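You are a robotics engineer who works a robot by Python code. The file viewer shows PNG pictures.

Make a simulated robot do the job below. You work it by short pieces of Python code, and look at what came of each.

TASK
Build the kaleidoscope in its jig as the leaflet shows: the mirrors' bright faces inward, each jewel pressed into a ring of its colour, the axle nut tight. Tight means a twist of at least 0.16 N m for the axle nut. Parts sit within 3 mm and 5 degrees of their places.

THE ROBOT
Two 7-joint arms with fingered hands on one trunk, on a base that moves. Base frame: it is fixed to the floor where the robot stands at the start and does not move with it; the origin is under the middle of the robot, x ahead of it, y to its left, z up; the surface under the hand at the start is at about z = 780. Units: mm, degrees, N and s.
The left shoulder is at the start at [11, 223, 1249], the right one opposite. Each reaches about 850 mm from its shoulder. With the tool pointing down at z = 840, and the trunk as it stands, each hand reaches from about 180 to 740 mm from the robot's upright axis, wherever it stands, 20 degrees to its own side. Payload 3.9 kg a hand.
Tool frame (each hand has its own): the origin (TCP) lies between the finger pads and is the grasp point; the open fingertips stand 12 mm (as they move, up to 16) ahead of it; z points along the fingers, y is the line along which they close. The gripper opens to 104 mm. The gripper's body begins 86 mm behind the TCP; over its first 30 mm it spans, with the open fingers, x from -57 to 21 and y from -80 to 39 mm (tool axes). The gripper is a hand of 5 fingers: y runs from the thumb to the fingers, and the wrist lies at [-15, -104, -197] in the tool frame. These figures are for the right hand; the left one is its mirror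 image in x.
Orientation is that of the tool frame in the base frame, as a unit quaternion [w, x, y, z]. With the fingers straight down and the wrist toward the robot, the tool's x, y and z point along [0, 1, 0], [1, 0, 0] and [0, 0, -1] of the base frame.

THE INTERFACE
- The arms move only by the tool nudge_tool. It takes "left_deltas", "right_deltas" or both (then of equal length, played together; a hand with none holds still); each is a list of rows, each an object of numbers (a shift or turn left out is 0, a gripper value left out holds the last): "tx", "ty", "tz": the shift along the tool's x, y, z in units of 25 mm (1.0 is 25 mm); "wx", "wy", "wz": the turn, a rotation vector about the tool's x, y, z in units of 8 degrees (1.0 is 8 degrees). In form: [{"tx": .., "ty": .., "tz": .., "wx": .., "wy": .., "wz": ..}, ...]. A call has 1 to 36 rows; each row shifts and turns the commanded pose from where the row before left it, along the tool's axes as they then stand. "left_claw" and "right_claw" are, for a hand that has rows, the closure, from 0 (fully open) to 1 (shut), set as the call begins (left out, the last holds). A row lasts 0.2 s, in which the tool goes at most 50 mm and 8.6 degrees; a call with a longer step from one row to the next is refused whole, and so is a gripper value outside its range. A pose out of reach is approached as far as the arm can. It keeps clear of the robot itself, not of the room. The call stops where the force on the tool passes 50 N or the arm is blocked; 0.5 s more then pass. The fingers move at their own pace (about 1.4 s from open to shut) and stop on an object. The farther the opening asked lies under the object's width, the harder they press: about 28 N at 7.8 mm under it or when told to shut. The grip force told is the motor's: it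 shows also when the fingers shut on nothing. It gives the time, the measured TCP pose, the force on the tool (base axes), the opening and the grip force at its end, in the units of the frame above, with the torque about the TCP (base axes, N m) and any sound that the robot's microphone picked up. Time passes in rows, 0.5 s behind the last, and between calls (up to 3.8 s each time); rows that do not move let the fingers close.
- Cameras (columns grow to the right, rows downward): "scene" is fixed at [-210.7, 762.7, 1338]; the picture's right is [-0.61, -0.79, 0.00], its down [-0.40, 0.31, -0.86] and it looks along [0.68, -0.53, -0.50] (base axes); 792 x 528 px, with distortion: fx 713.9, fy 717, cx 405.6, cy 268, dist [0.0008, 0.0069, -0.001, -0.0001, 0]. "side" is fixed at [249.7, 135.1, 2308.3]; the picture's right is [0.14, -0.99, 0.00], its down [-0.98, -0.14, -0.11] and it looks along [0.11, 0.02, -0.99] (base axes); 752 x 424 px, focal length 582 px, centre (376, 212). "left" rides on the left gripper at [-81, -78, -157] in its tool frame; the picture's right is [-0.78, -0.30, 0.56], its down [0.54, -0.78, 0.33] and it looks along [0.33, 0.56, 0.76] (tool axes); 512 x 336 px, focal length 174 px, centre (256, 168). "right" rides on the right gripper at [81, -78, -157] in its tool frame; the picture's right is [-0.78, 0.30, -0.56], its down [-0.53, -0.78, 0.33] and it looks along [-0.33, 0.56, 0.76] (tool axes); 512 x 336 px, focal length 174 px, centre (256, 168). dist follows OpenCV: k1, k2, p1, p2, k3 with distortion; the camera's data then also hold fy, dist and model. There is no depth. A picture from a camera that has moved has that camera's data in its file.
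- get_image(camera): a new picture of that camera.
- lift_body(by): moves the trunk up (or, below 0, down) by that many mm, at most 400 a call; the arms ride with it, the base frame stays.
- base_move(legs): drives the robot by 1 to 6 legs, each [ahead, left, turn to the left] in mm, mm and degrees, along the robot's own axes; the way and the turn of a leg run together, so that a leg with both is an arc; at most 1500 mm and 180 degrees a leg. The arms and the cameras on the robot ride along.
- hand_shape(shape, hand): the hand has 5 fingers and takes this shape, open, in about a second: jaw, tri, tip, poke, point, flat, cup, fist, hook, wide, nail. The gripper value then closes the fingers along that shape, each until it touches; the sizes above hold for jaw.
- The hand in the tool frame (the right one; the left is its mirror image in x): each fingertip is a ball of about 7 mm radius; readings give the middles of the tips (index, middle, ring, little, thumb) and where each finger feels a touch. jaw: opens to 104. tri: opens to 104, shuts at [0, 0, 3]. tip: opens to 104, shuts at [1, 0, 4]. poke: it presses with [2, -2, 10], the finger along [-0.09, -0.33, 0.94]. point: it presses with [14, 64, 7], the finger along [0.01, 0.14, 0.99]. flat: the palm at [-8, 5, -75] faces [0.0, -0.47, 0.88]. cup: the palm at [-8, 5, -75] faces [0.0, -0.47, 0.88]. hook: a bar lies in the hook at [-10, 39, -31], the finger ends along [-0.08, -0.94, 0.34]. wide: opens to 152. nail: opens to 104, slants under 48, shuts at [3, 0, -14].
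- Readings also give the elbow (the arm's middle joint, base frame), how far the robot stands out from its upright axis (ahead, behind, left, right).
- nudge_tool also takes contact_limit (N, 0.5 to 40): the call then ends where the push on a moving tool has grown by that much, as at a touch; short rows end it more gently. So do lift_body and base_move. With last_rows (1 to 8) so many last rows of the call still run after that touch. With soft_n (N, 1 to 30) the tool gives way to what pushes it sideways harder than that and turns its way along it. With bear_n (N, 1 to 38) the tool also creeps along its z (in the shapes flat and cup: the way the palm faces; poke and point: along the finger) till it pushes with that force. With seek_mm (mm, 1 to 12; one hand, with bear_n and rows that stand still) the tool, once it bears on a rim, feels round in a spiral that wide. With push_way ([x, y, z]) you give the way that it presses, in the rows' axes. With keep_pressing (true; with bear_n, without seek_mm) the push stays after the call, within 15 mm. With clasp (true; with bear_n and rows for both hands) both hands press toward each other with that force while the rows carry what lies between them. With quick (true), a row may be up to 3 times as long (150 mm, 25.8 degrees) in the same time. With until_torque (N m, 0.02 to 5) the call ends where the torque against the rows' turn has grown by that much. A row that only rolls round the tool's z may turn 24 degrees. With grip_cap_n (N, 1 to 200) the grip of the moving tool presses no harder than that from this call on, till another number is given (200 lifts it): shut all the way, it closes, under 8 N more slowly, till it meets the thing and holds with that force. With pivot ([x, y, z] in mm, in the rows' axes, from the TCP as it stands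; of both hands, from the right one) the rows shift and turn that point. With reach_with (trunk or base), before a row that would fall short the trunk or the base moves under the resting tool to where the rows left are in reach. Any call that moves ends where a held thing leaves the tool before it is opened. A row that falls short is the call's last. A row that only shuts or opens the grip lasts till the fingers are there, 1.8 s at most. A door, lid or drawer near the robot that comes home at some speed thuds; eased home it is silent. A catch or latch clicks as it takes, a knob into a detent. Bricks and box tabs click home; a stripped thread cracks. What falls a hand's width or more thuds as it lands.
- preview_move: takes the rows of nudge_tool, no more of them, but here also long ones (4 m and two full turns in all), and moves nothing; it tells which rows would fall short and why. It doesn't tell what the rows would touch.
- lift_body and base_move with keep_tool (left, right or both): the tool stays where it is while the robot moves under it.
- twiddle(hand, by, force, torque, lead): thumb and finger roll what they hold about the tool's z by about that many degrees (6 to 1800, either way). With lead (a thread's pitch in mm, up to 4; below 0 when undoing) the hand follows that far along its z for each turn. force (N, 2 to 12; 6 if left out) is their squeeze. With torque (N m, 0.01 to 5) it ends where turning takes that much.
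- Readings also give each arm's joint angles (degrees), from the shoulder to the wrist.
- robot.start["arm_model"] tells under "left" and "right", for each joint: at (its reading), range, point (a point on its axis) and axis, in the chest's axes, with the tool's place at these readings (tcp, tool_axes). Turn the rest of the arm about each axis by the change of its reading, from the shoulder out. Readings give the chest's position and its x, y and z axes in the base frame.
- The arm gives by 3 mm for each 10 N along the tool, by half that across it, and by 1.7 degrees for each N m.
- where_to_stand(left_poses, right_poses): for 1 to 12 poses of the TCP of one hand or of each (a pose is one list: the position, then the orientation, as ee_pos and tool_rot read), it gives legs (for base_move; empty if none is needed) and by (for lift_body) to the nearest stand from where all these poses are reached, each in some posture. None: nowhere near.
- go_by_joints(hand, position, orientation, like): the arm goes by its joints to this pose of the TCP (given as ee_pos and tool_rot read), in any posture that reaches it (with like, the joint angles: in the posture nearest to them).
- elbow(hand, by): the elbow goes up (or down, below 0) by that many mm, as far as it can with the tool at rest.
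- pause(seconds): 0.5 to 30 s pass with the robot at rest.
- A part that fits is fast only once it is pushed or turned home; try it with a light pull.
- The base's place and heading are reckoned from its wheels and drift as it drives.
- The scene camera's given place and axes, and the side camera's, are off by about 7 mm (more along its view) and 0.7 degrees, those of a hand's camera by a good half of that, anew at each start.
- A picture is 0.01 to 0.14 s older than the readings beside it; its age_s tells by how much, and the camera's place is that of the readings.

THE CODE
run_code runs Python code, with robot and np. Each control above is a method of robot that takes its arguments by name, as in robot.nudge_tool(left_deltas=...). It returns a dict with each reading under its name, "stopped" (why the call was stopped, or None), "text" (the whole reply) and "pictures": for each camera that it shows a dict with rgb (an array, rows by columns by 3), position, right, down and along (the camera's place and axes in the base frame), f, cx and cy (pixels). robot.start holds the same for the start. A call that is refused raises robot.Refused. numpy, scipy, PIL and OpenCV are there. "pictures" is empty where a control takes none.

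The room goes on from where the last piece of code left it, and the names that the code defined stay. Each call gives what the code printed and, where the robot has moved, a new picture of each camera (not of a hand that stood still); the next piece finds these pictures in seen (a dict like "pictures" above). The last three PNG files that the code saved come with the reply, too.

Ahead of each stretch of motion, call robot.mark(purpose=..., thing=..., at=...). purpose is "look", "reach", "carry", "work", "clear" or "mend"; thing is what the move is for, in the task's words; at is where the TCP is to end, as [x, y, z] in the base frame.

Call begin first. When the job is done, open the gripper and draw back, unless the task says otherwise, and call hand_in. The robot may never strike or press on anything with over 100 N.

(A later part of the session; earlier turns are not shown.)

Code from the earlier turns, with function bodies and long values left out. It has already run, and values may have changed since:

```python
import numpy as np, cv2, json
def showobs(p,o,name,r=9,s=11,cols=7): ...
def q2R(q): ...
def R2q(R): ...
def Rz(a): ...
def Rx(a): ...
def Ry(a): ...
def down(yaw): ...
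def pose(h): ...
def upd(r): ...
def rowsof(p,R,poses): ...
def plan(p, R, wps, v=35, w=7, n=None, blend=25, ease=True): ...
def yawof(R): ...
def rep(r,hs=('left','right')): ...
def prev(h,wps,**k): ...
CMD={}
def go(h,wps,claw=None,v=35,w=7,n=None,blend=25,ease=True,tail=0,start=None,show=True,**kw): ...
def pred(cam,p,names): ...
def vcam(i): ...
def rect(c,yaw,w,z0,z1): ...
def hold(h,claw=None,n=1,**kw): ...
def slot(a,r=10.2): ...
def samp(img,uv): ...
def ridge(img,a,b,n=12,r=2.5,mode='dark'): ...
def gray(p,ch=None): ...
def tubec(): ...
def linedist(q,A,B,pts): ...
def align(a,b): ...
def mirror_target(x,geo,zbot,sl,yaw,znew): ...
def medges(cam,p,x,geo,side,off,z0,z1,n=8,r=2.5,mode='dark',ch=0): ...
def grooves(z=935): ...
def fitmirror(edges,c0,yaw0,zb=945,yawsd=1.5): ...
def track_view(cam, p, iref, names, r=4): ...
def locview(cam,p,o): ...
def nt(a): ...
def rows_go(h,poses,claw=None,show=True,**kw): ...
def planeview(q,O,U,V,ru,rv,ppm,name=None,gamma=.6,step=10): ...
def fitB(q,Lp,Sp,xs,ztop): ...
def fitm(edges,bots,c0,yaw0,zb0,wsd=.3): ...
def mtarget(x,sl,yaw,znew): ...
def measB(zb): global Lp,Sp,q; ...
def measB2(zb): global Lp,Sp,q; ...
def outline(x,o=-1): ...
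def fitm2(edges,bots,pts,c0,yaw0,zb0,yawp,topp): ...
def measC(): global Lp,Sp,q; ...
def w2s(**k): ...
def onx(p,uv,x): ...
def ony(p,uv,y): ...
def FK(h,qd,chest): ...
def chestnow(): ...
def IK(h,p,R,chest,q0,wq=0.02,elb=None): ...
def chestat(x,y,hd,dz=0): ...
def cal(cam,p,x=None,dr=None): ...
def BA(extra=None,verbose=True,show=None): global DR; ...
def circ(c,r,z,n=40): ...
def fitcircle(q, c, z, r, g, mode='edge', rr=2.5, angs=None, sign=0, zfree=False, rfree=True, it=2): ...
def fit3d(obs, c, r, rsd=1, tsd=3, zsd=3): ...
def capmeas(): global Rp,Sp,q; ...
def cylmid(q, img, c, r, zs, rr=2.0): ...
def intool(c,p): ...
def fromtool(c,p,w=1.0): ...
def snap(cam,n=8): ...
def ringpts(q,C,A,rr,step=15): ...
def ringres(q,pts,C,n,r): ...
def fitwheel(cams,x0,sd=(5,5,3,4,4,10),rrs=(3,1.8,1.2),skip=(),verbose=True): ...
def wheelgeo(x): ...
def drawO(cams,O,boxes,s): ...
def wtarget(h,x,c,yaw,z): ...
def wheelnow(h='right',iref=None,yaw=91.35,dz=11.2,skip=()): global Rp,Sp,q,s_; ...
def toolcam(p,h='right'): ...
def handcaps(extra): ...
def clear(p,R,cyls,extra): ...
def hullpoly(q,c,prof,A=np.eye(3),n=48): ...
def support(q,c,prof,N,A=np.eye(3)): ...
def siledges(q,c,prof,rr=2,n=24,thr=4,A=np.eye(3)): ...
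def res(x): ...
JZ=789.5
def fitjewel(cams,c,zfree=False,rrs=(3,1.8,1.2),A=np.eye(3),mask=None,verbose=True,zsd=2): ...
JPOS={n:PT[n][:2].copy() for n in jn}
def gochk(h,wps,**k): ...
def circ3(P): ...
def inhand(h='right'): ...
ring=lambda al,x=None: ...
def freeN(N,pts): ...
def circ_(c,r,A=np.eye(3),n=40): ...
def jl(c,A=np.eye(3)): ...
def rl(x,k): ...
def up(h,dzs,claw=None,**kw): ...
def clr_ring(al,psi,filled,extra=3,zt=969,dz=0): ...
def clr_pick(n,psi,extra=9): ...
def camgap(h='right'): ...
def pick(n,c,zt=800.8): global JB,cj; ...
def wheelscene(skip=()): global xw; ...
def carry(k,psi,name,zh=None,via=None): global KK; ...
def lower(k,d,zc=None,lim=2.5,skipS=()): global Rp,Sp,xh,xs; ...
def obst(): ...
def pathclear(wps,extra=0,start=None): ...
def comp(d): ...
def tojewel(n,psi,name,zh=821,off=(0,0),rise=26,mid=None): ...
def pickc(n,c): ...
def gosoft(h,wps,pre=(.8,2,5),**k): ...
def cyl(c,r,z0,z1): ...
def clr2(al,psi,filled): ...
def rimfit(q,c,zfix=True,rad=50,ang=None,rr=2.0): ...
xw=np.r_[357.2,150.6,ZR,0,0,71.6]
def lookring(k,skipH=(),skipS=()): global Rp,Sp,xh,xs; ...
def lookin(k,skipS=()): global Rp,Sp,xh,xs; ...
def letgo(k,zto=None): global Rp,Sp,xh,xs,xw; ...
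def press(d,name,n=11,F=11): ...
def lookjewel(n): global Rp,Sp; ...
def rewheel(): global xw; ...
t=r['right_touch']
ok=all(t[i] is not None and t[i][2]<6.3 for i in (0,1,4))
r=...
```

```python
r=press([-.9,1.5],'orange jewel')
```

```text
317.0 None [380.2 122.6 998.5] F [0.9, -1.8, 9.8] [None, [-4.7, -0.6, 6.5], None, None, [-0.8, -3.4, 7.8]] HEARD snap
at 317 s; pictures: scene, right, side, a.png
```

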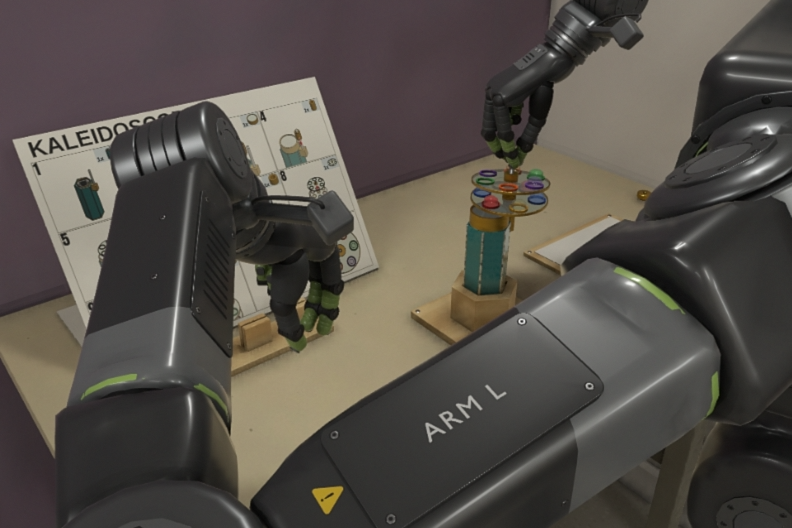

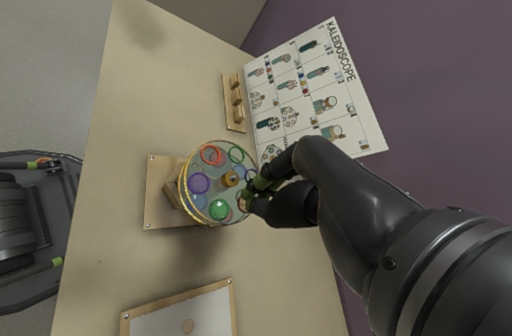

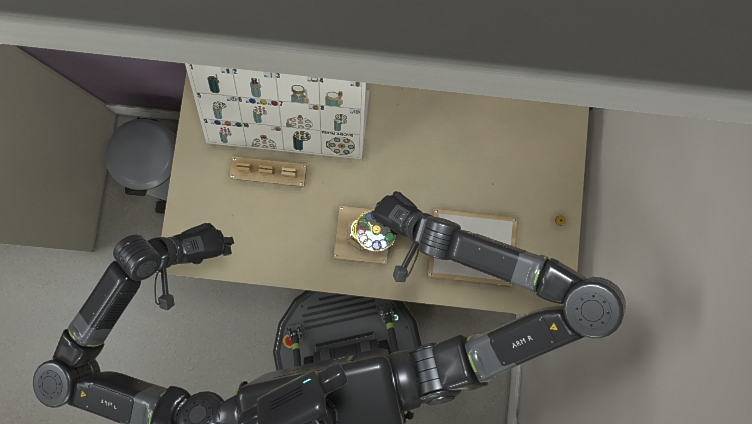

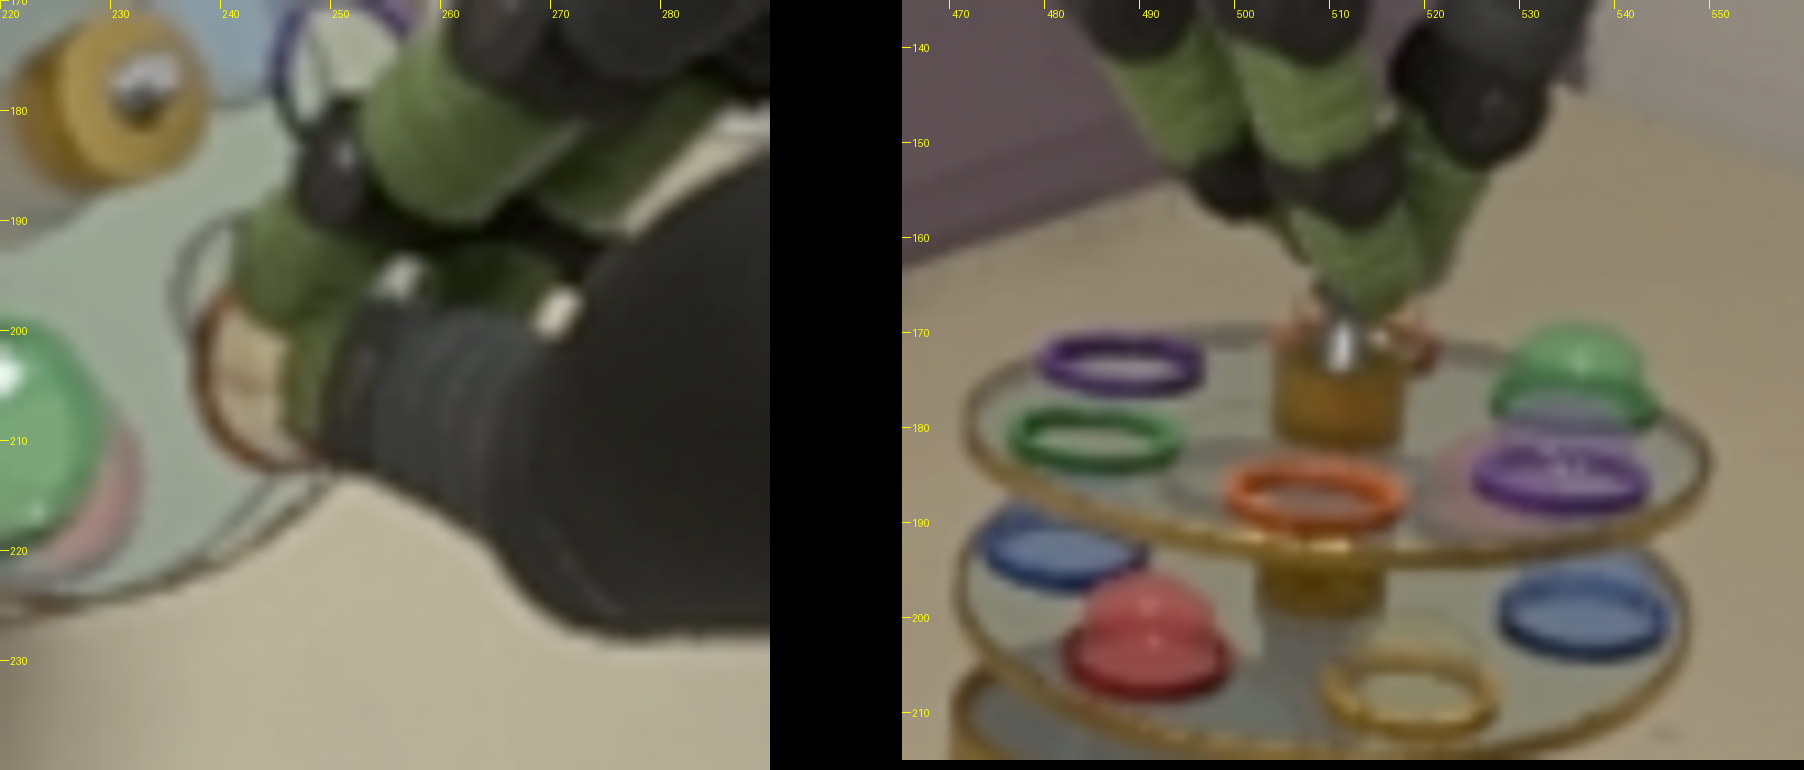

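```python
xw[5]=70
wps=tojewel('P2',108,'purple jewel',off=(2,-3),rise=27)
assert pathclear(wps,extra=5.5)>3
FILLED=[3,2,4]
r=gochk('right',wps,claw=.81,v=34,w=6.5,blend=20)
c=lookjewel('P2'); rewheel()
```

```text
min clearance 10.9 at [ 380.34  122.39 1000.39]
rows 15 err [-1.77  0.95 -4.5 ] rot err [0.32 0.17 0.06]
t 321.2 stopped: None {"right joints allow a turn about the tool's z of": [130.0, -120.0]}
  right [ 300.6 -173.4  816.5] yaw 108.1 z [-0.003, 0.006, -1.0] F [0.3, 0.3, -0.3] M [0.02, -0.01, -0.01] open 18.9 grip 0.0 
    q [-42.8, 49.7, 46.8, 107.8, 99.5, -98.3, -96.8] elbow [44.6, -287.9, 1013.4]
jewel [ 303.98 -175.36  789.5 ] n [19] med 0.48
map [ 302.55 -175.24] in tool [-2.63 -3.08 26.98] map in tool [-1.31 -2.52 26.98]
wheel [356.63 150.84 981.37  -0.13  -0.25  69.42] n 124 med 0.55 sd [0.45 0.47 0.28 0.16 0.16 0.26]
at 321 s; pictures: scene, right, side, a.png
```

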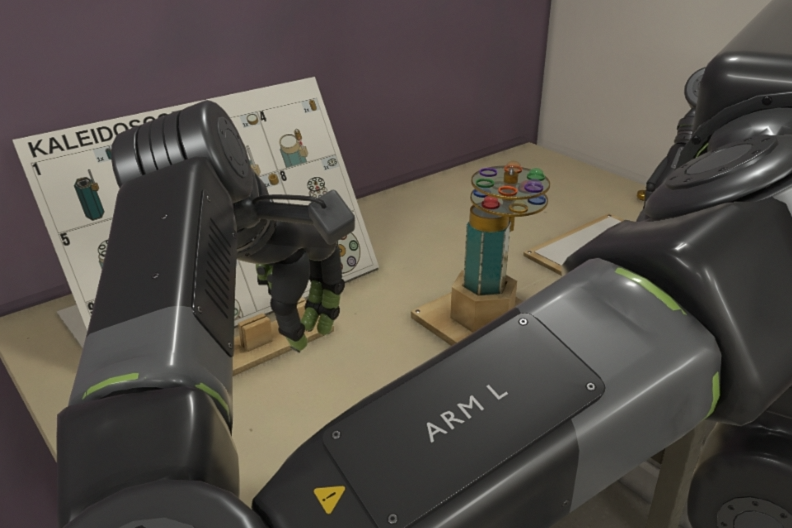

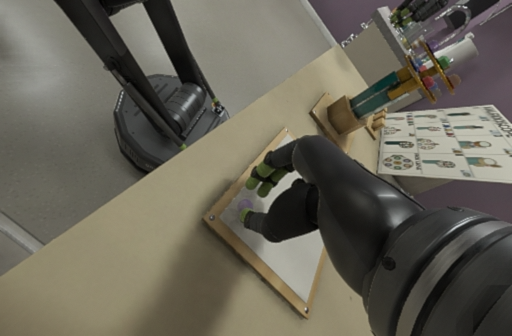

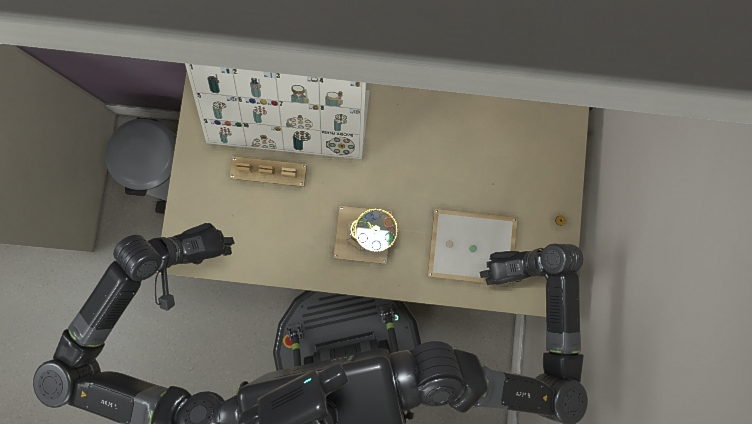

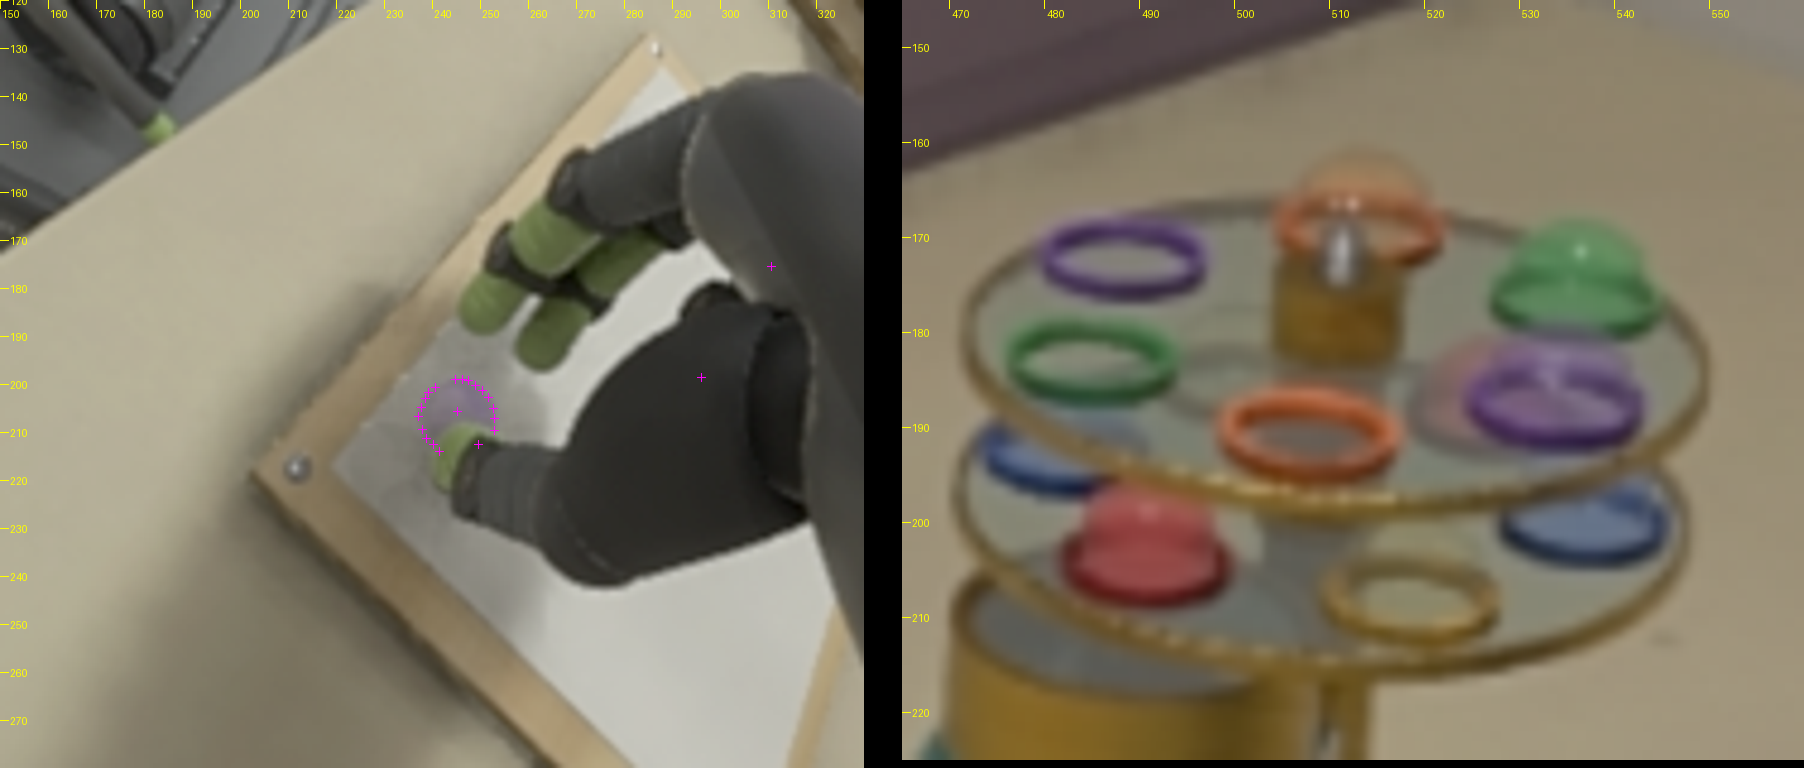

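```python
print('camgap',camgap())
cc=(c*2+np.r_[JPOS['P2'],JZ])/3; cc[:2]+=.3*(pose('right')[0]-CMD['right'][0])[:2]
r=pick('P2',cc,zt=801.1); print('camgap',camgap())
```

```text
camgap 39.95111848256407
322.9 stopped in row 4 (right hand): the force on the tool changed by as much as was asked; the commanded pose now lies on the row's line, as far along as the tool got [ 302.1 -173.8  802.1] want [ 302.79 -174.15] F [0.2, -0.1, -0.3]
t 323.9 stopped: None {'left_mean force': [0.18, -0.01, 0.12], 'right_mean force': [0.31, 0.19, 1.38], 'right_touch': [[6.5, 7.8, 4.1], [-6.9, 9.0, 4.8], None, None, [0.7, -8.0, 3.7]], "right joints allow a turn about the tool's z of": [180.0, -260.0]}
  right [ 300.6 -174.1  801.5] yaw 108.1 z [-0.001, -0.006, -1.0] F [1.0, -0.5, 1.2] M [-0.06, -0.02, -0.04] open 10.1 grip 7.2 
    q [-42.0, 49.6, 44.2, 106.5, 97.7, -96.7, -98.1] elbow [48.2, -288.6, 1010.0]
  tips [[9.3, 12.2, 3.5], [-8.9, 12.2, 4.3], [-25.0, -6.5, -57.4], [-36.5, -8.1, -63.7], [-0.2, -13.2, 2.9]]
tips circle [0.2  1.13] 14.332551291127587
JB 12.0
jewel [ 302.85 -174.43  789.5 ] n [17] med 0.74
in tool [-2.07 -0.95 12.  ]
camgap 43.5133054752567
at 324 s; pictures: scene, right, side, a.png
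```

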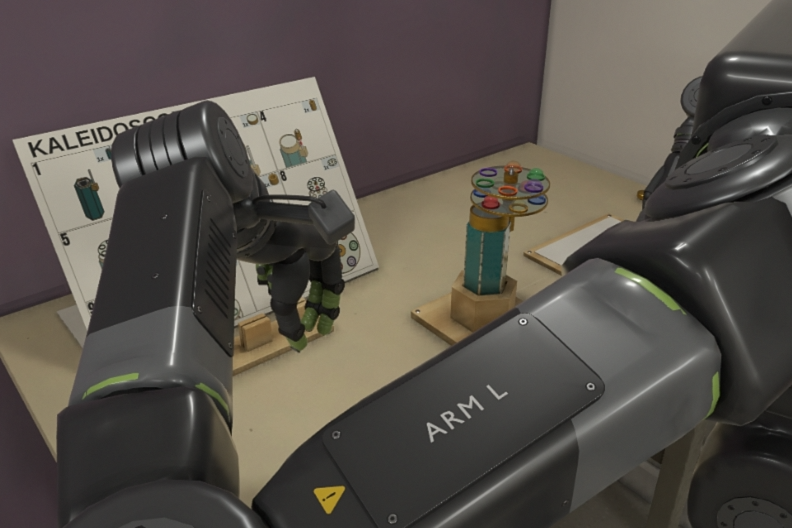

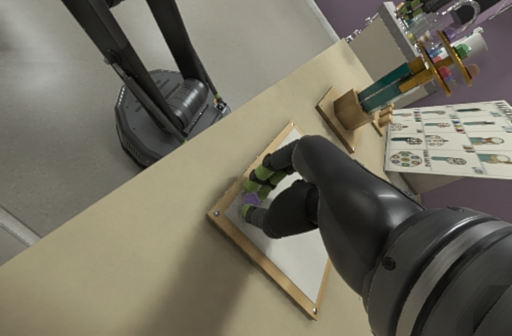

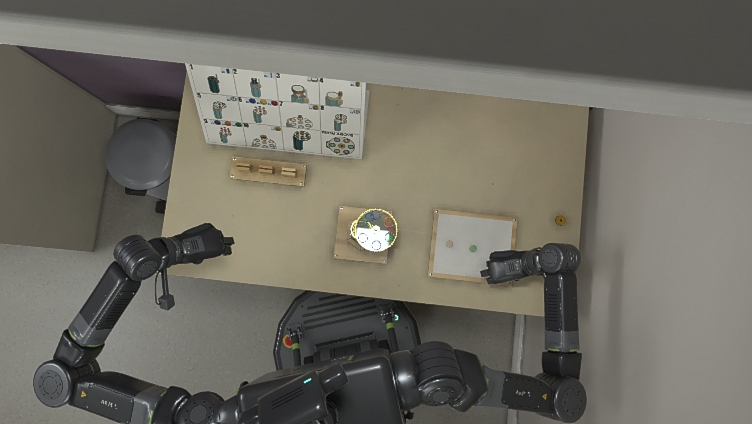

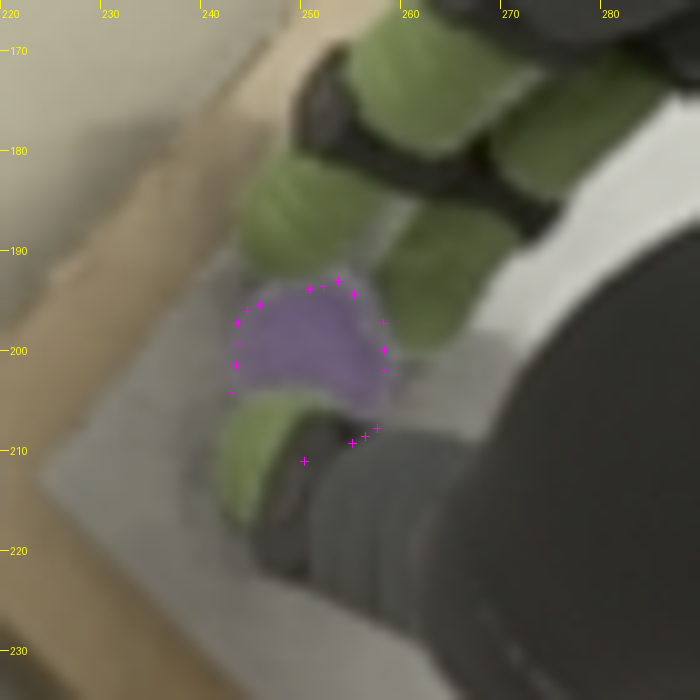

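```python
cj=np.array([0.,.8]); JB=12.0
print([(ps,round(float(clr2(xw[5]+300,ps,[xw[5]+240])),1)) for ps in range(95,130,5)])
wps=carry(5,110,'purple jewel',via=lambda tg,Rt,Rm:[(np.r_[tg[0]+4,60,tg[2]+20],down(106)),(tg+[3,-6,16],Rt)]); wps[0]=(wps[0][0],down(103)); assert pathclear(wps)>5
r=gosoft('right',wps,pre=(1.5,5)); print(r['right_touch'],camgap()); cj=inhand()-[0,.8]
d=lookring(5)
```

```text
[(95, 3.9), (100, 5.2), (105, 6.5), (110, 7.9), (115, 9.4), (120, 8.1), (125, 6.6)]
min clearance 10.7 at [ 391.44  155.81 1001.2 ]
err [ 3.16 -0.61  1.8 ]
t 328.7 stopped: None {'right_touch': [[6.4, 7.6, 3.9], [-6.2, 8.2, 3.8], None, None, [-0.5, -6.7, 4.4]], "right joints allow a turn about the tool's z of": [40.0, -100.0]}
  right [ 394.6  155.2 1003. ] yaw 109.7 z [-0.0, 0.002, -1.0] F [0.1, 0.1, -0.4] M [0.04, -0.01, 0.0] open 8.3 grip 7.1 
    q [-43.0, 123.7, 42.0, 116.0, 140.5, -48.5, -59.6] elbow [311.4, -199.8, 1283.9]
[[6.4, 7.6, 3.9], [-6.2, 8.2, 3.8], None, None, [-0.5, -6.7, 4.4]] 99.96905313232647
tips circle [0.39 1.06] 14.268864390597411
wheel [357.8  150.32 981.42  -0.01  -0.07  69.62] n 121 med 0.61 sd [0.08 0.21 0.35 0.24 0.24 0.13]
jewel [394.69 155.36 991.  ] n [19] med 0.45
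ring in tool: kin [ 2.78  2.4  21.4 ] hand [ 1.84  1.65 21.57]  jewel in tool: tips [0.39 0.76] hand [-0.14  0.1  12.  ]
at 329 s; pictures: scene, right, side, a.png
```

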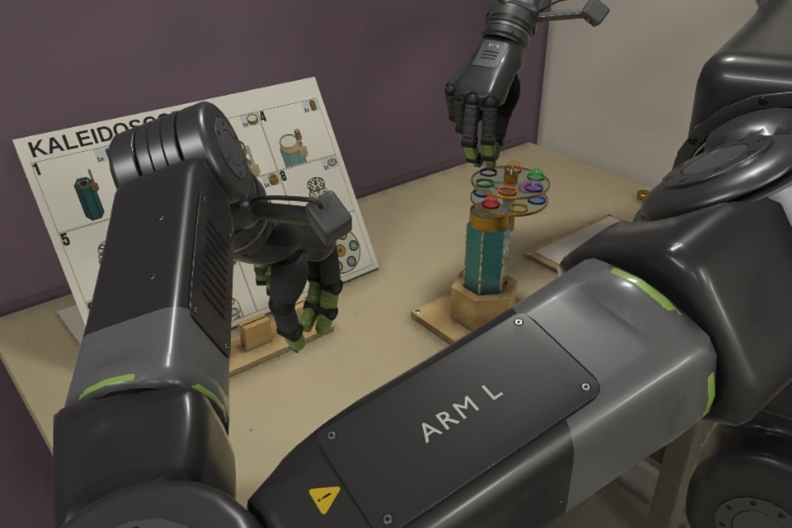

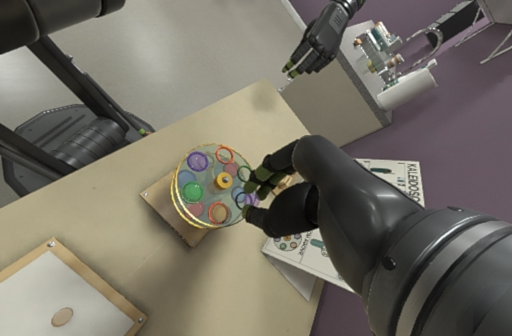

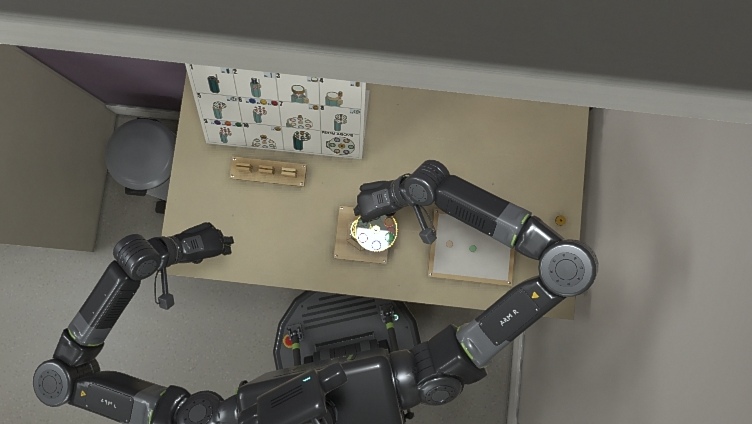

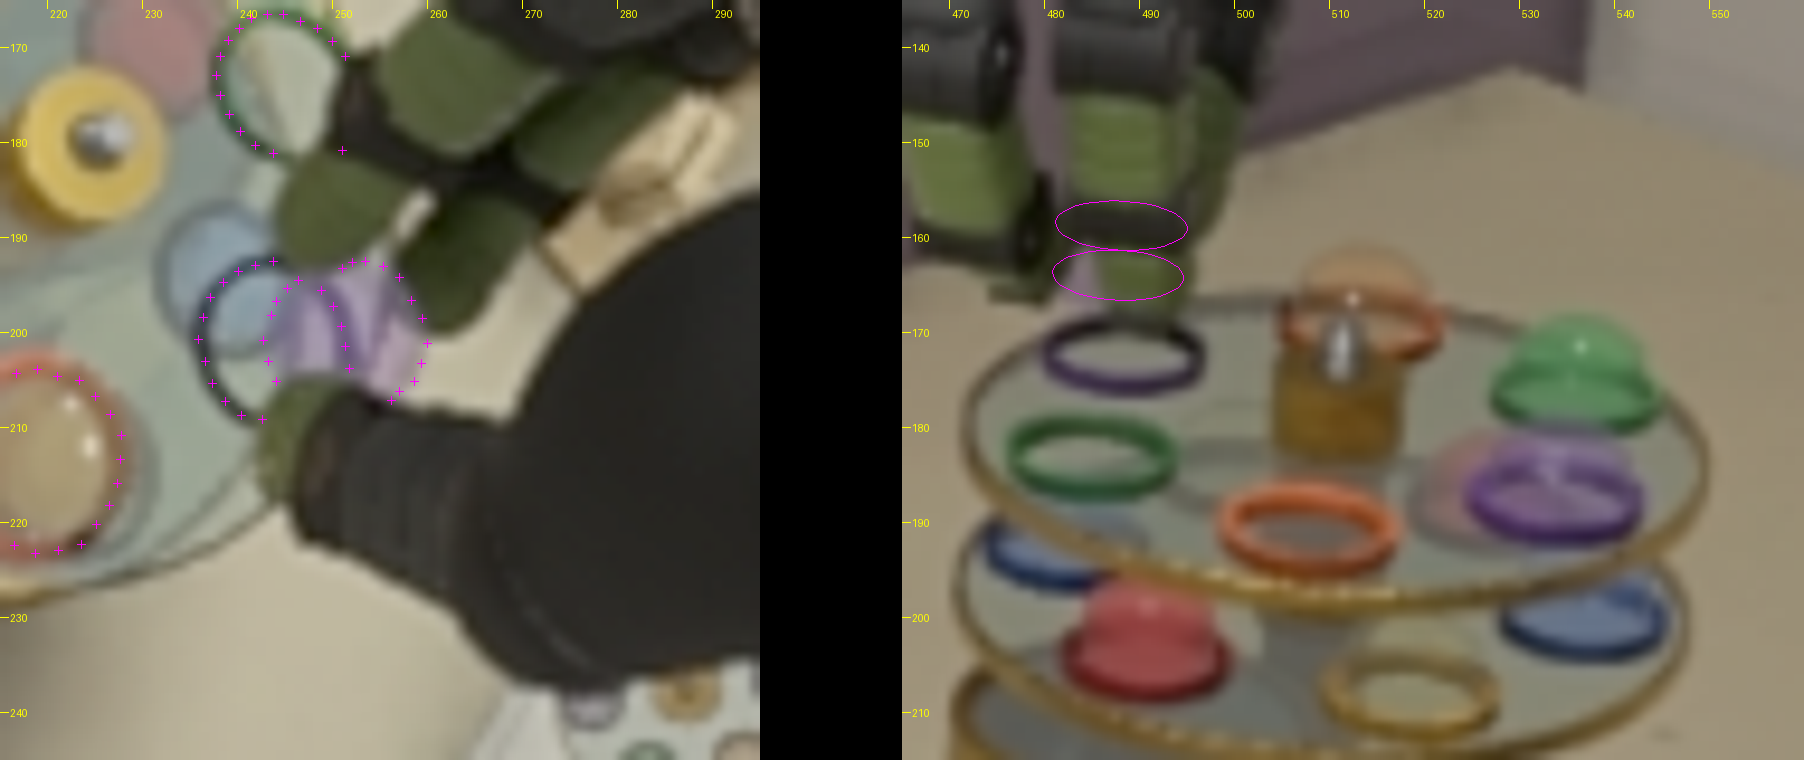

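```python
def comp(d,f=.7):
    p,R=pose('right'); e=p-CMD['right'][0]; o=np.array(d)+f*(R.T@e)[:2]; print('shift',o); return o
lower(5,comp([2.1,1.5],.35))
```

```text
shift [1.13 0.93]
330.5 stopped in row 6 (right hand): the force on the tool changed by as much as was asked; the commanded pose now lies on the row's line, as far along as the tool got [393.2 156.4 991.7] want [393.22 155.69] F [0.3, -0.4, -0.1] [[6.0, 7.6, 3.3], [-5.4, 7.7, 4.9], None, None, [0.2, -8.2, 4.4]] None
wheel [358.03 150.48 980.81   3.94   1.73  70.18] n 114 med 0.66 sd [0.08 0.29 0.49 0.39 0.36 0.17]
ring in tool: kin [ 1.88  1.3  12.13] hand [ 0.69  0.46 13.45] jewel [0.39 0.76] 12.0
at 330 s; pictures: scene, right, side, a.png
```

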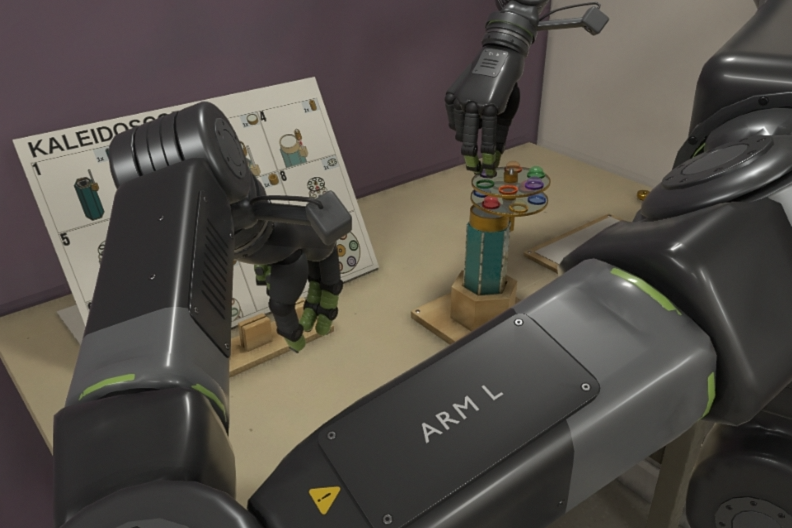

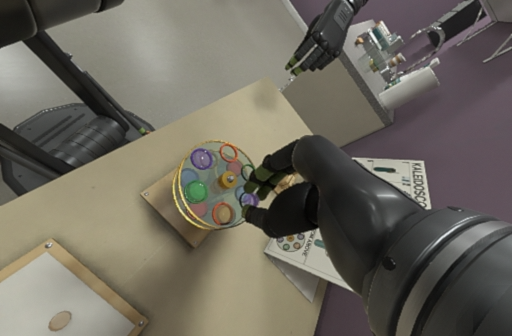

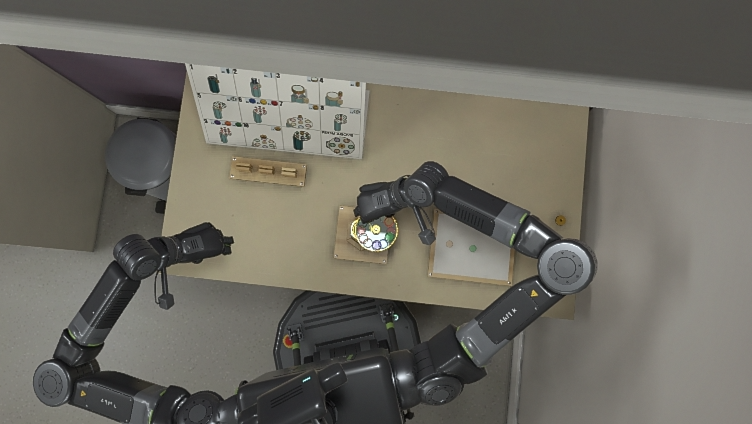

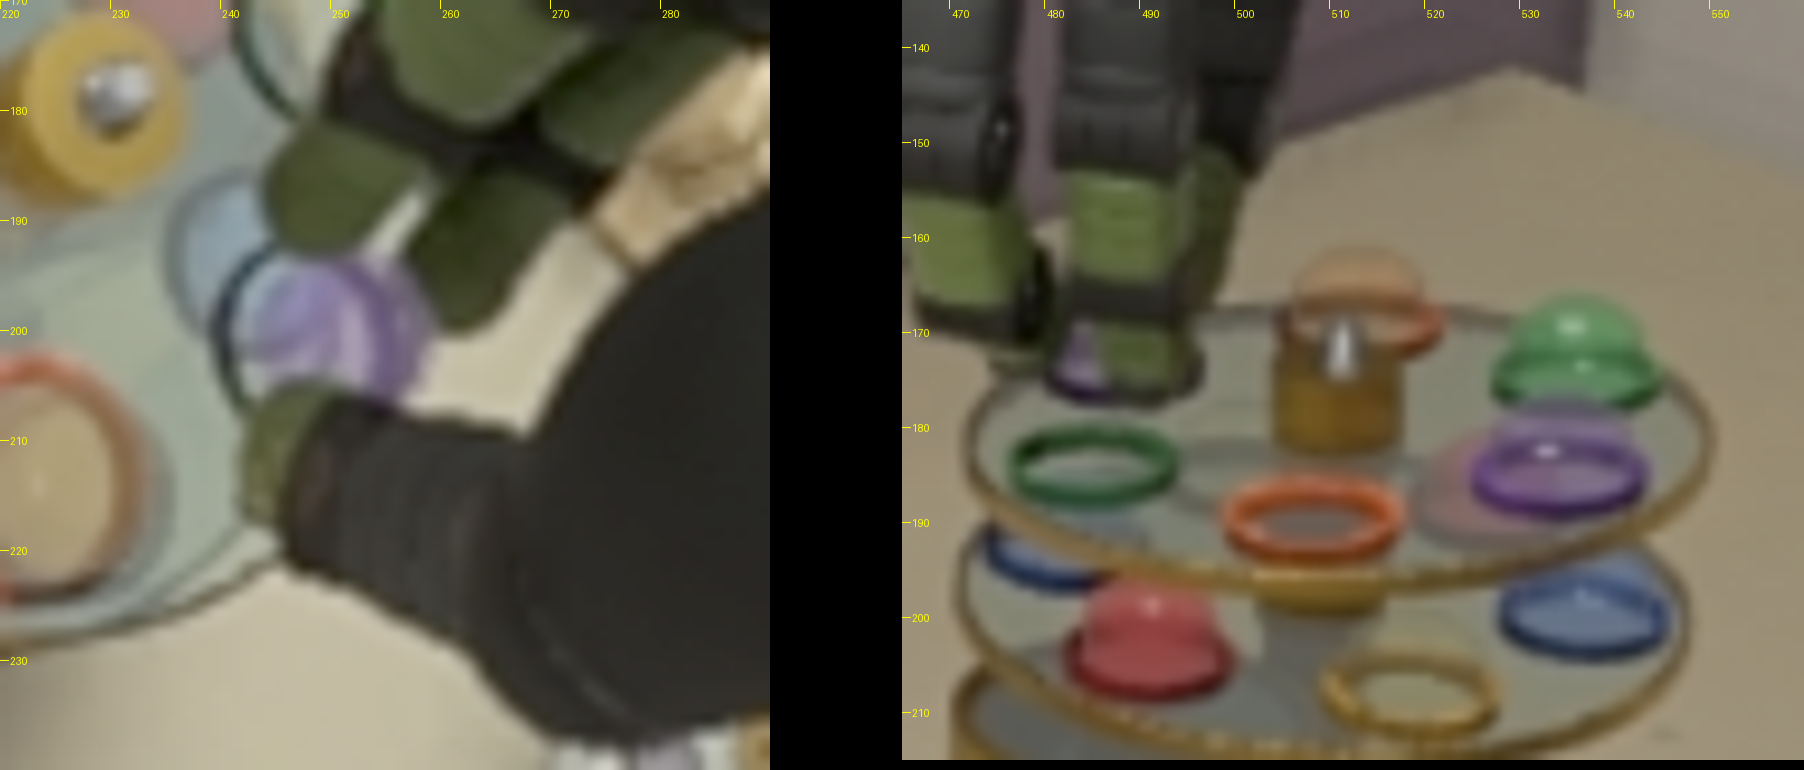

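```python
d=letgo(5)
```

```text
t 332.2 None [ 392.3  154.1 1006.8] F [-0.7, 0.0, 0.1] open 12.4 touch None heard None
wheel [357.63 148.95 981.51   0.22  -0.16  70.6 ] n 121 med 0.41 sd [0.07 0.2  0.34 0.35 0.32 0.15]
ring in tool: kin [ 0.13  3.37 25.21] hand [-0.17  1.25 25.4 ]
at 332 s; pictures: scene, right, side, a.png
```

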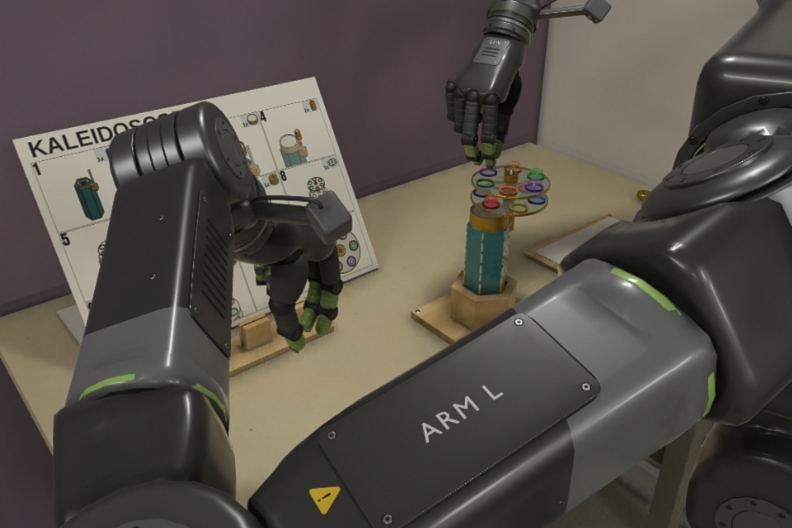

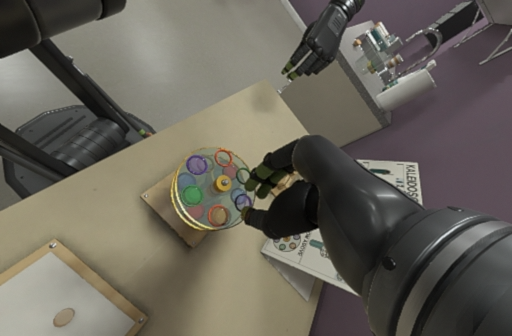

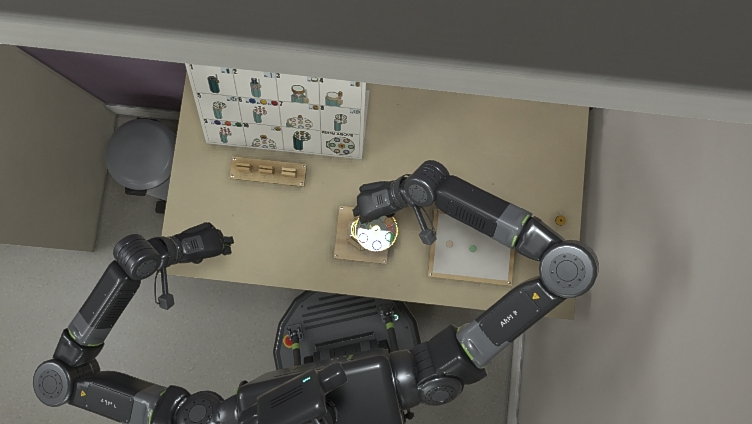

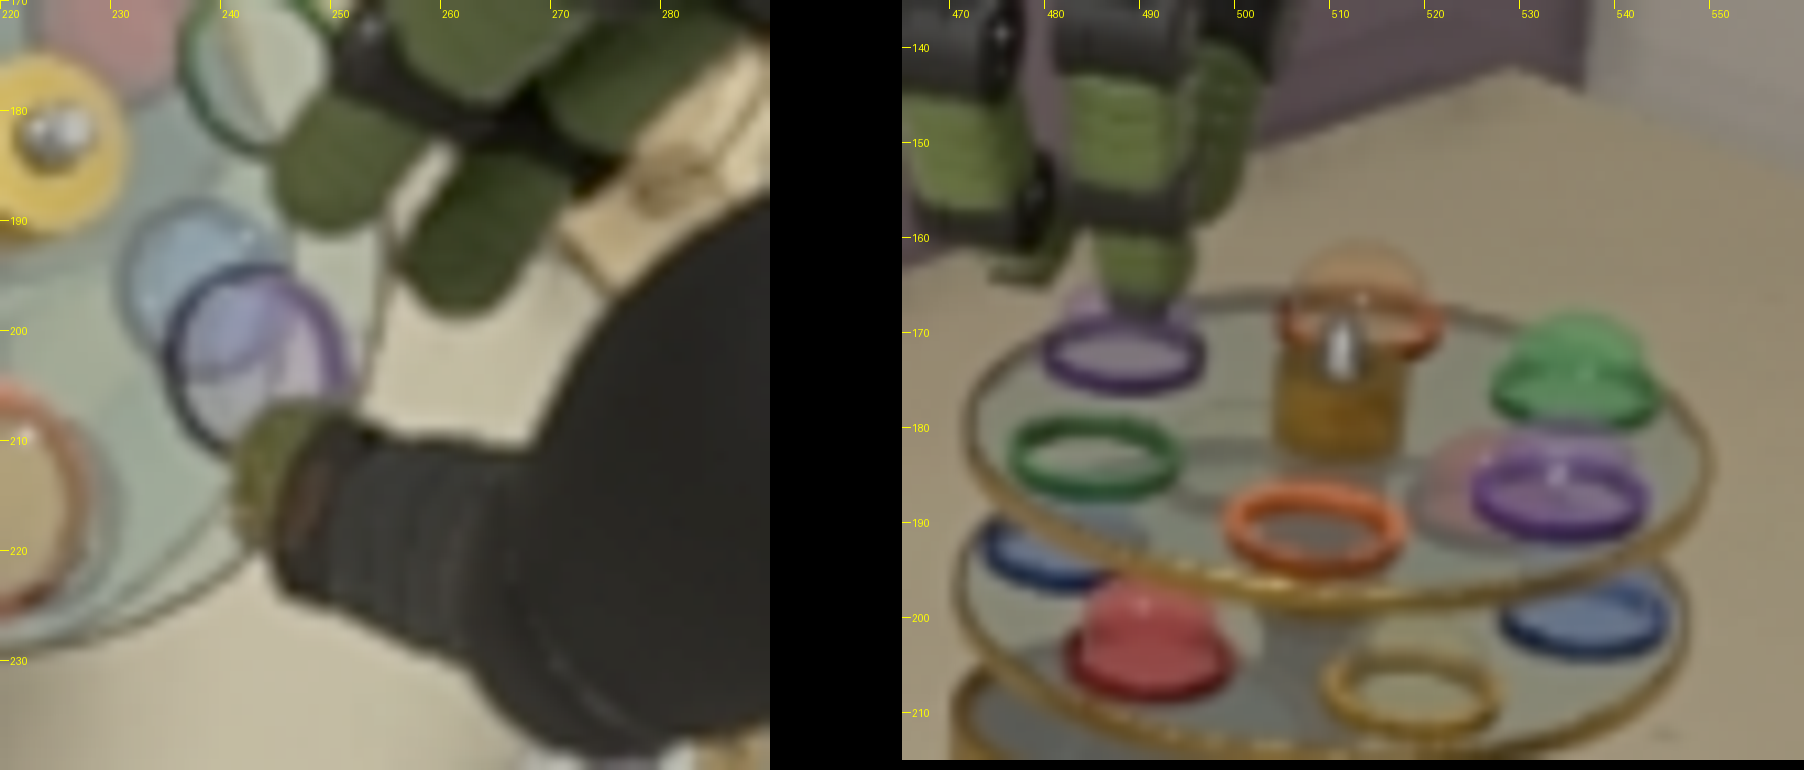

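```python
r=press([-.3,.6],'purple jewel')
```

```text
334.9 None [393.9 157.  996.8] F [1.9, -0.1, 10.6] None HEARD snap
at 335 s; pictures: scene, right, side, a.png
```

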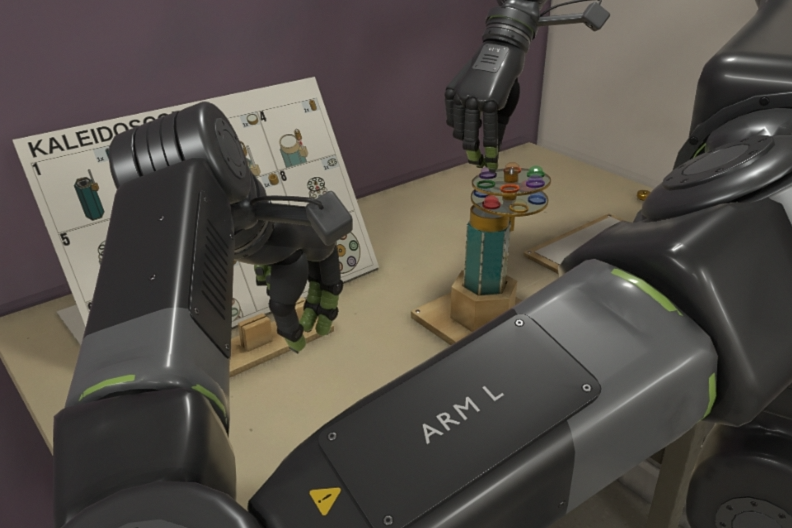

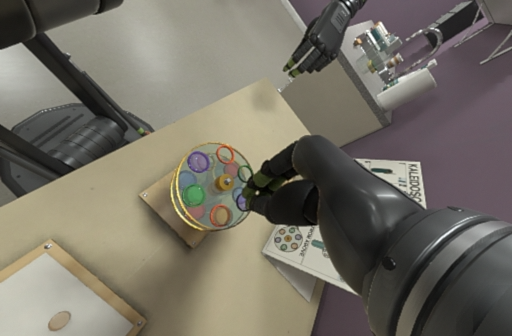

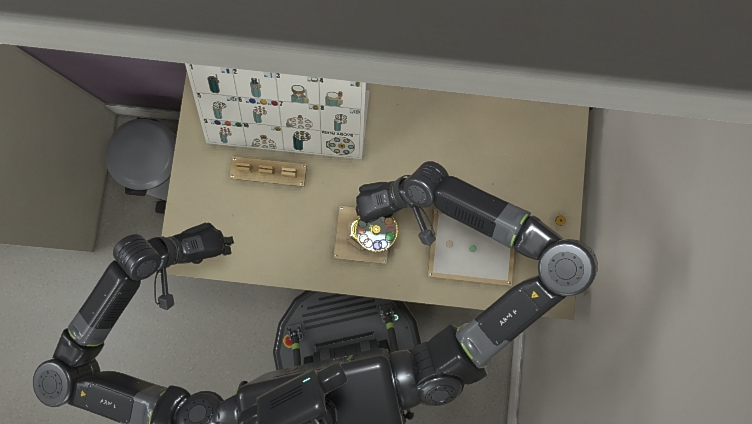

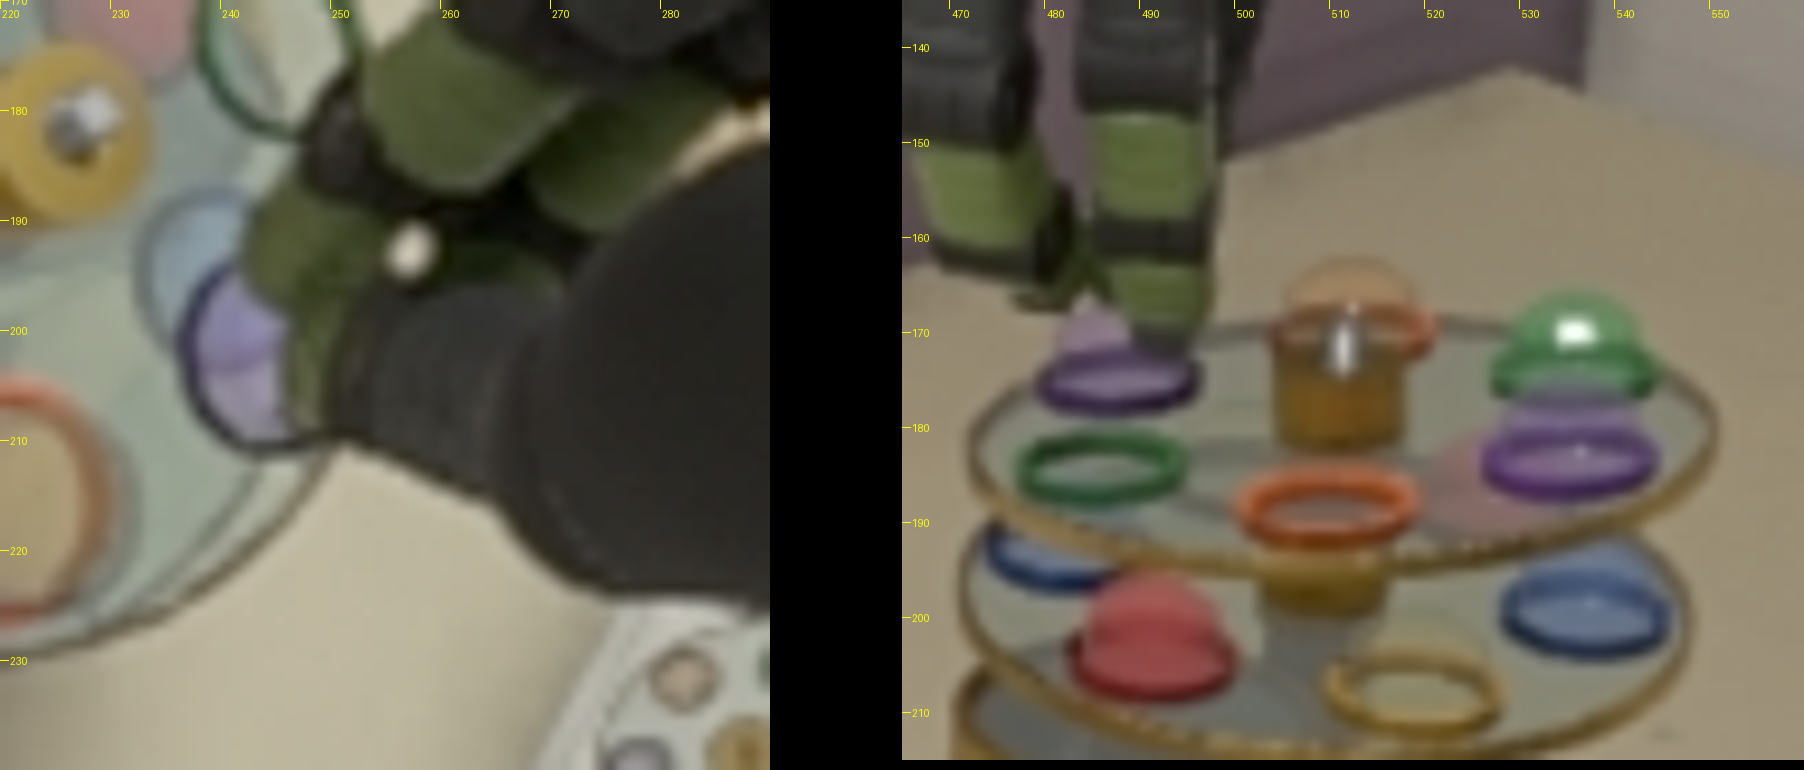

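```python
xw[5]=73
wps=tojewel('O1',100,'orange jewel',off=(2,0),rise=28)
assert pathclear(wps,extra=5.5)>3
FILLED=[3,2,4,5]
r=gochk('right',wps,claw=.81,v=34,w=6.5,blend=20)
c=lookjewel('O1'); rewheel(); print(camgap())
```

```text
min clearance 8.3 at [394.02 157.   998.47]
rows 13 err [-2.74 -0.71 -3.1 ] rot err [-0.23 -0.02  0.33]
t 338.5 stopped: None {"right joints allow a turn about the tool's z of": [90.0, -150.0]}
  right [358.8 -42.1 817.9] yaw 100.3 z [0.0, -0.004, -1.0] F [-0.3, -0.1, -0.2] M [-0.03, 0.02, -0.04] open 19.9 grip 0.0 
    q [-33.9, 70.6, 21.0, 115.7, 103.8, -67.1, -72.5] elbow [146.2, -310.0, 1067.7]
jewel [362.39 -43.14 789.5 ] n [21] med 0.65
map [361.6  -42.29] in tool [-3.35 -1.56 28.41] map in tool [-2.73 -0.58 28.4 ]
wheel [356.53 150.8  981.53  -0.19  -0.06  71.38] n 126 med 0.53 sd [0.27 0.29 0.16 0.16 0.16 0.27]
82.11119932792582
at 339 s; pictures: scene, right, side, a.png
```

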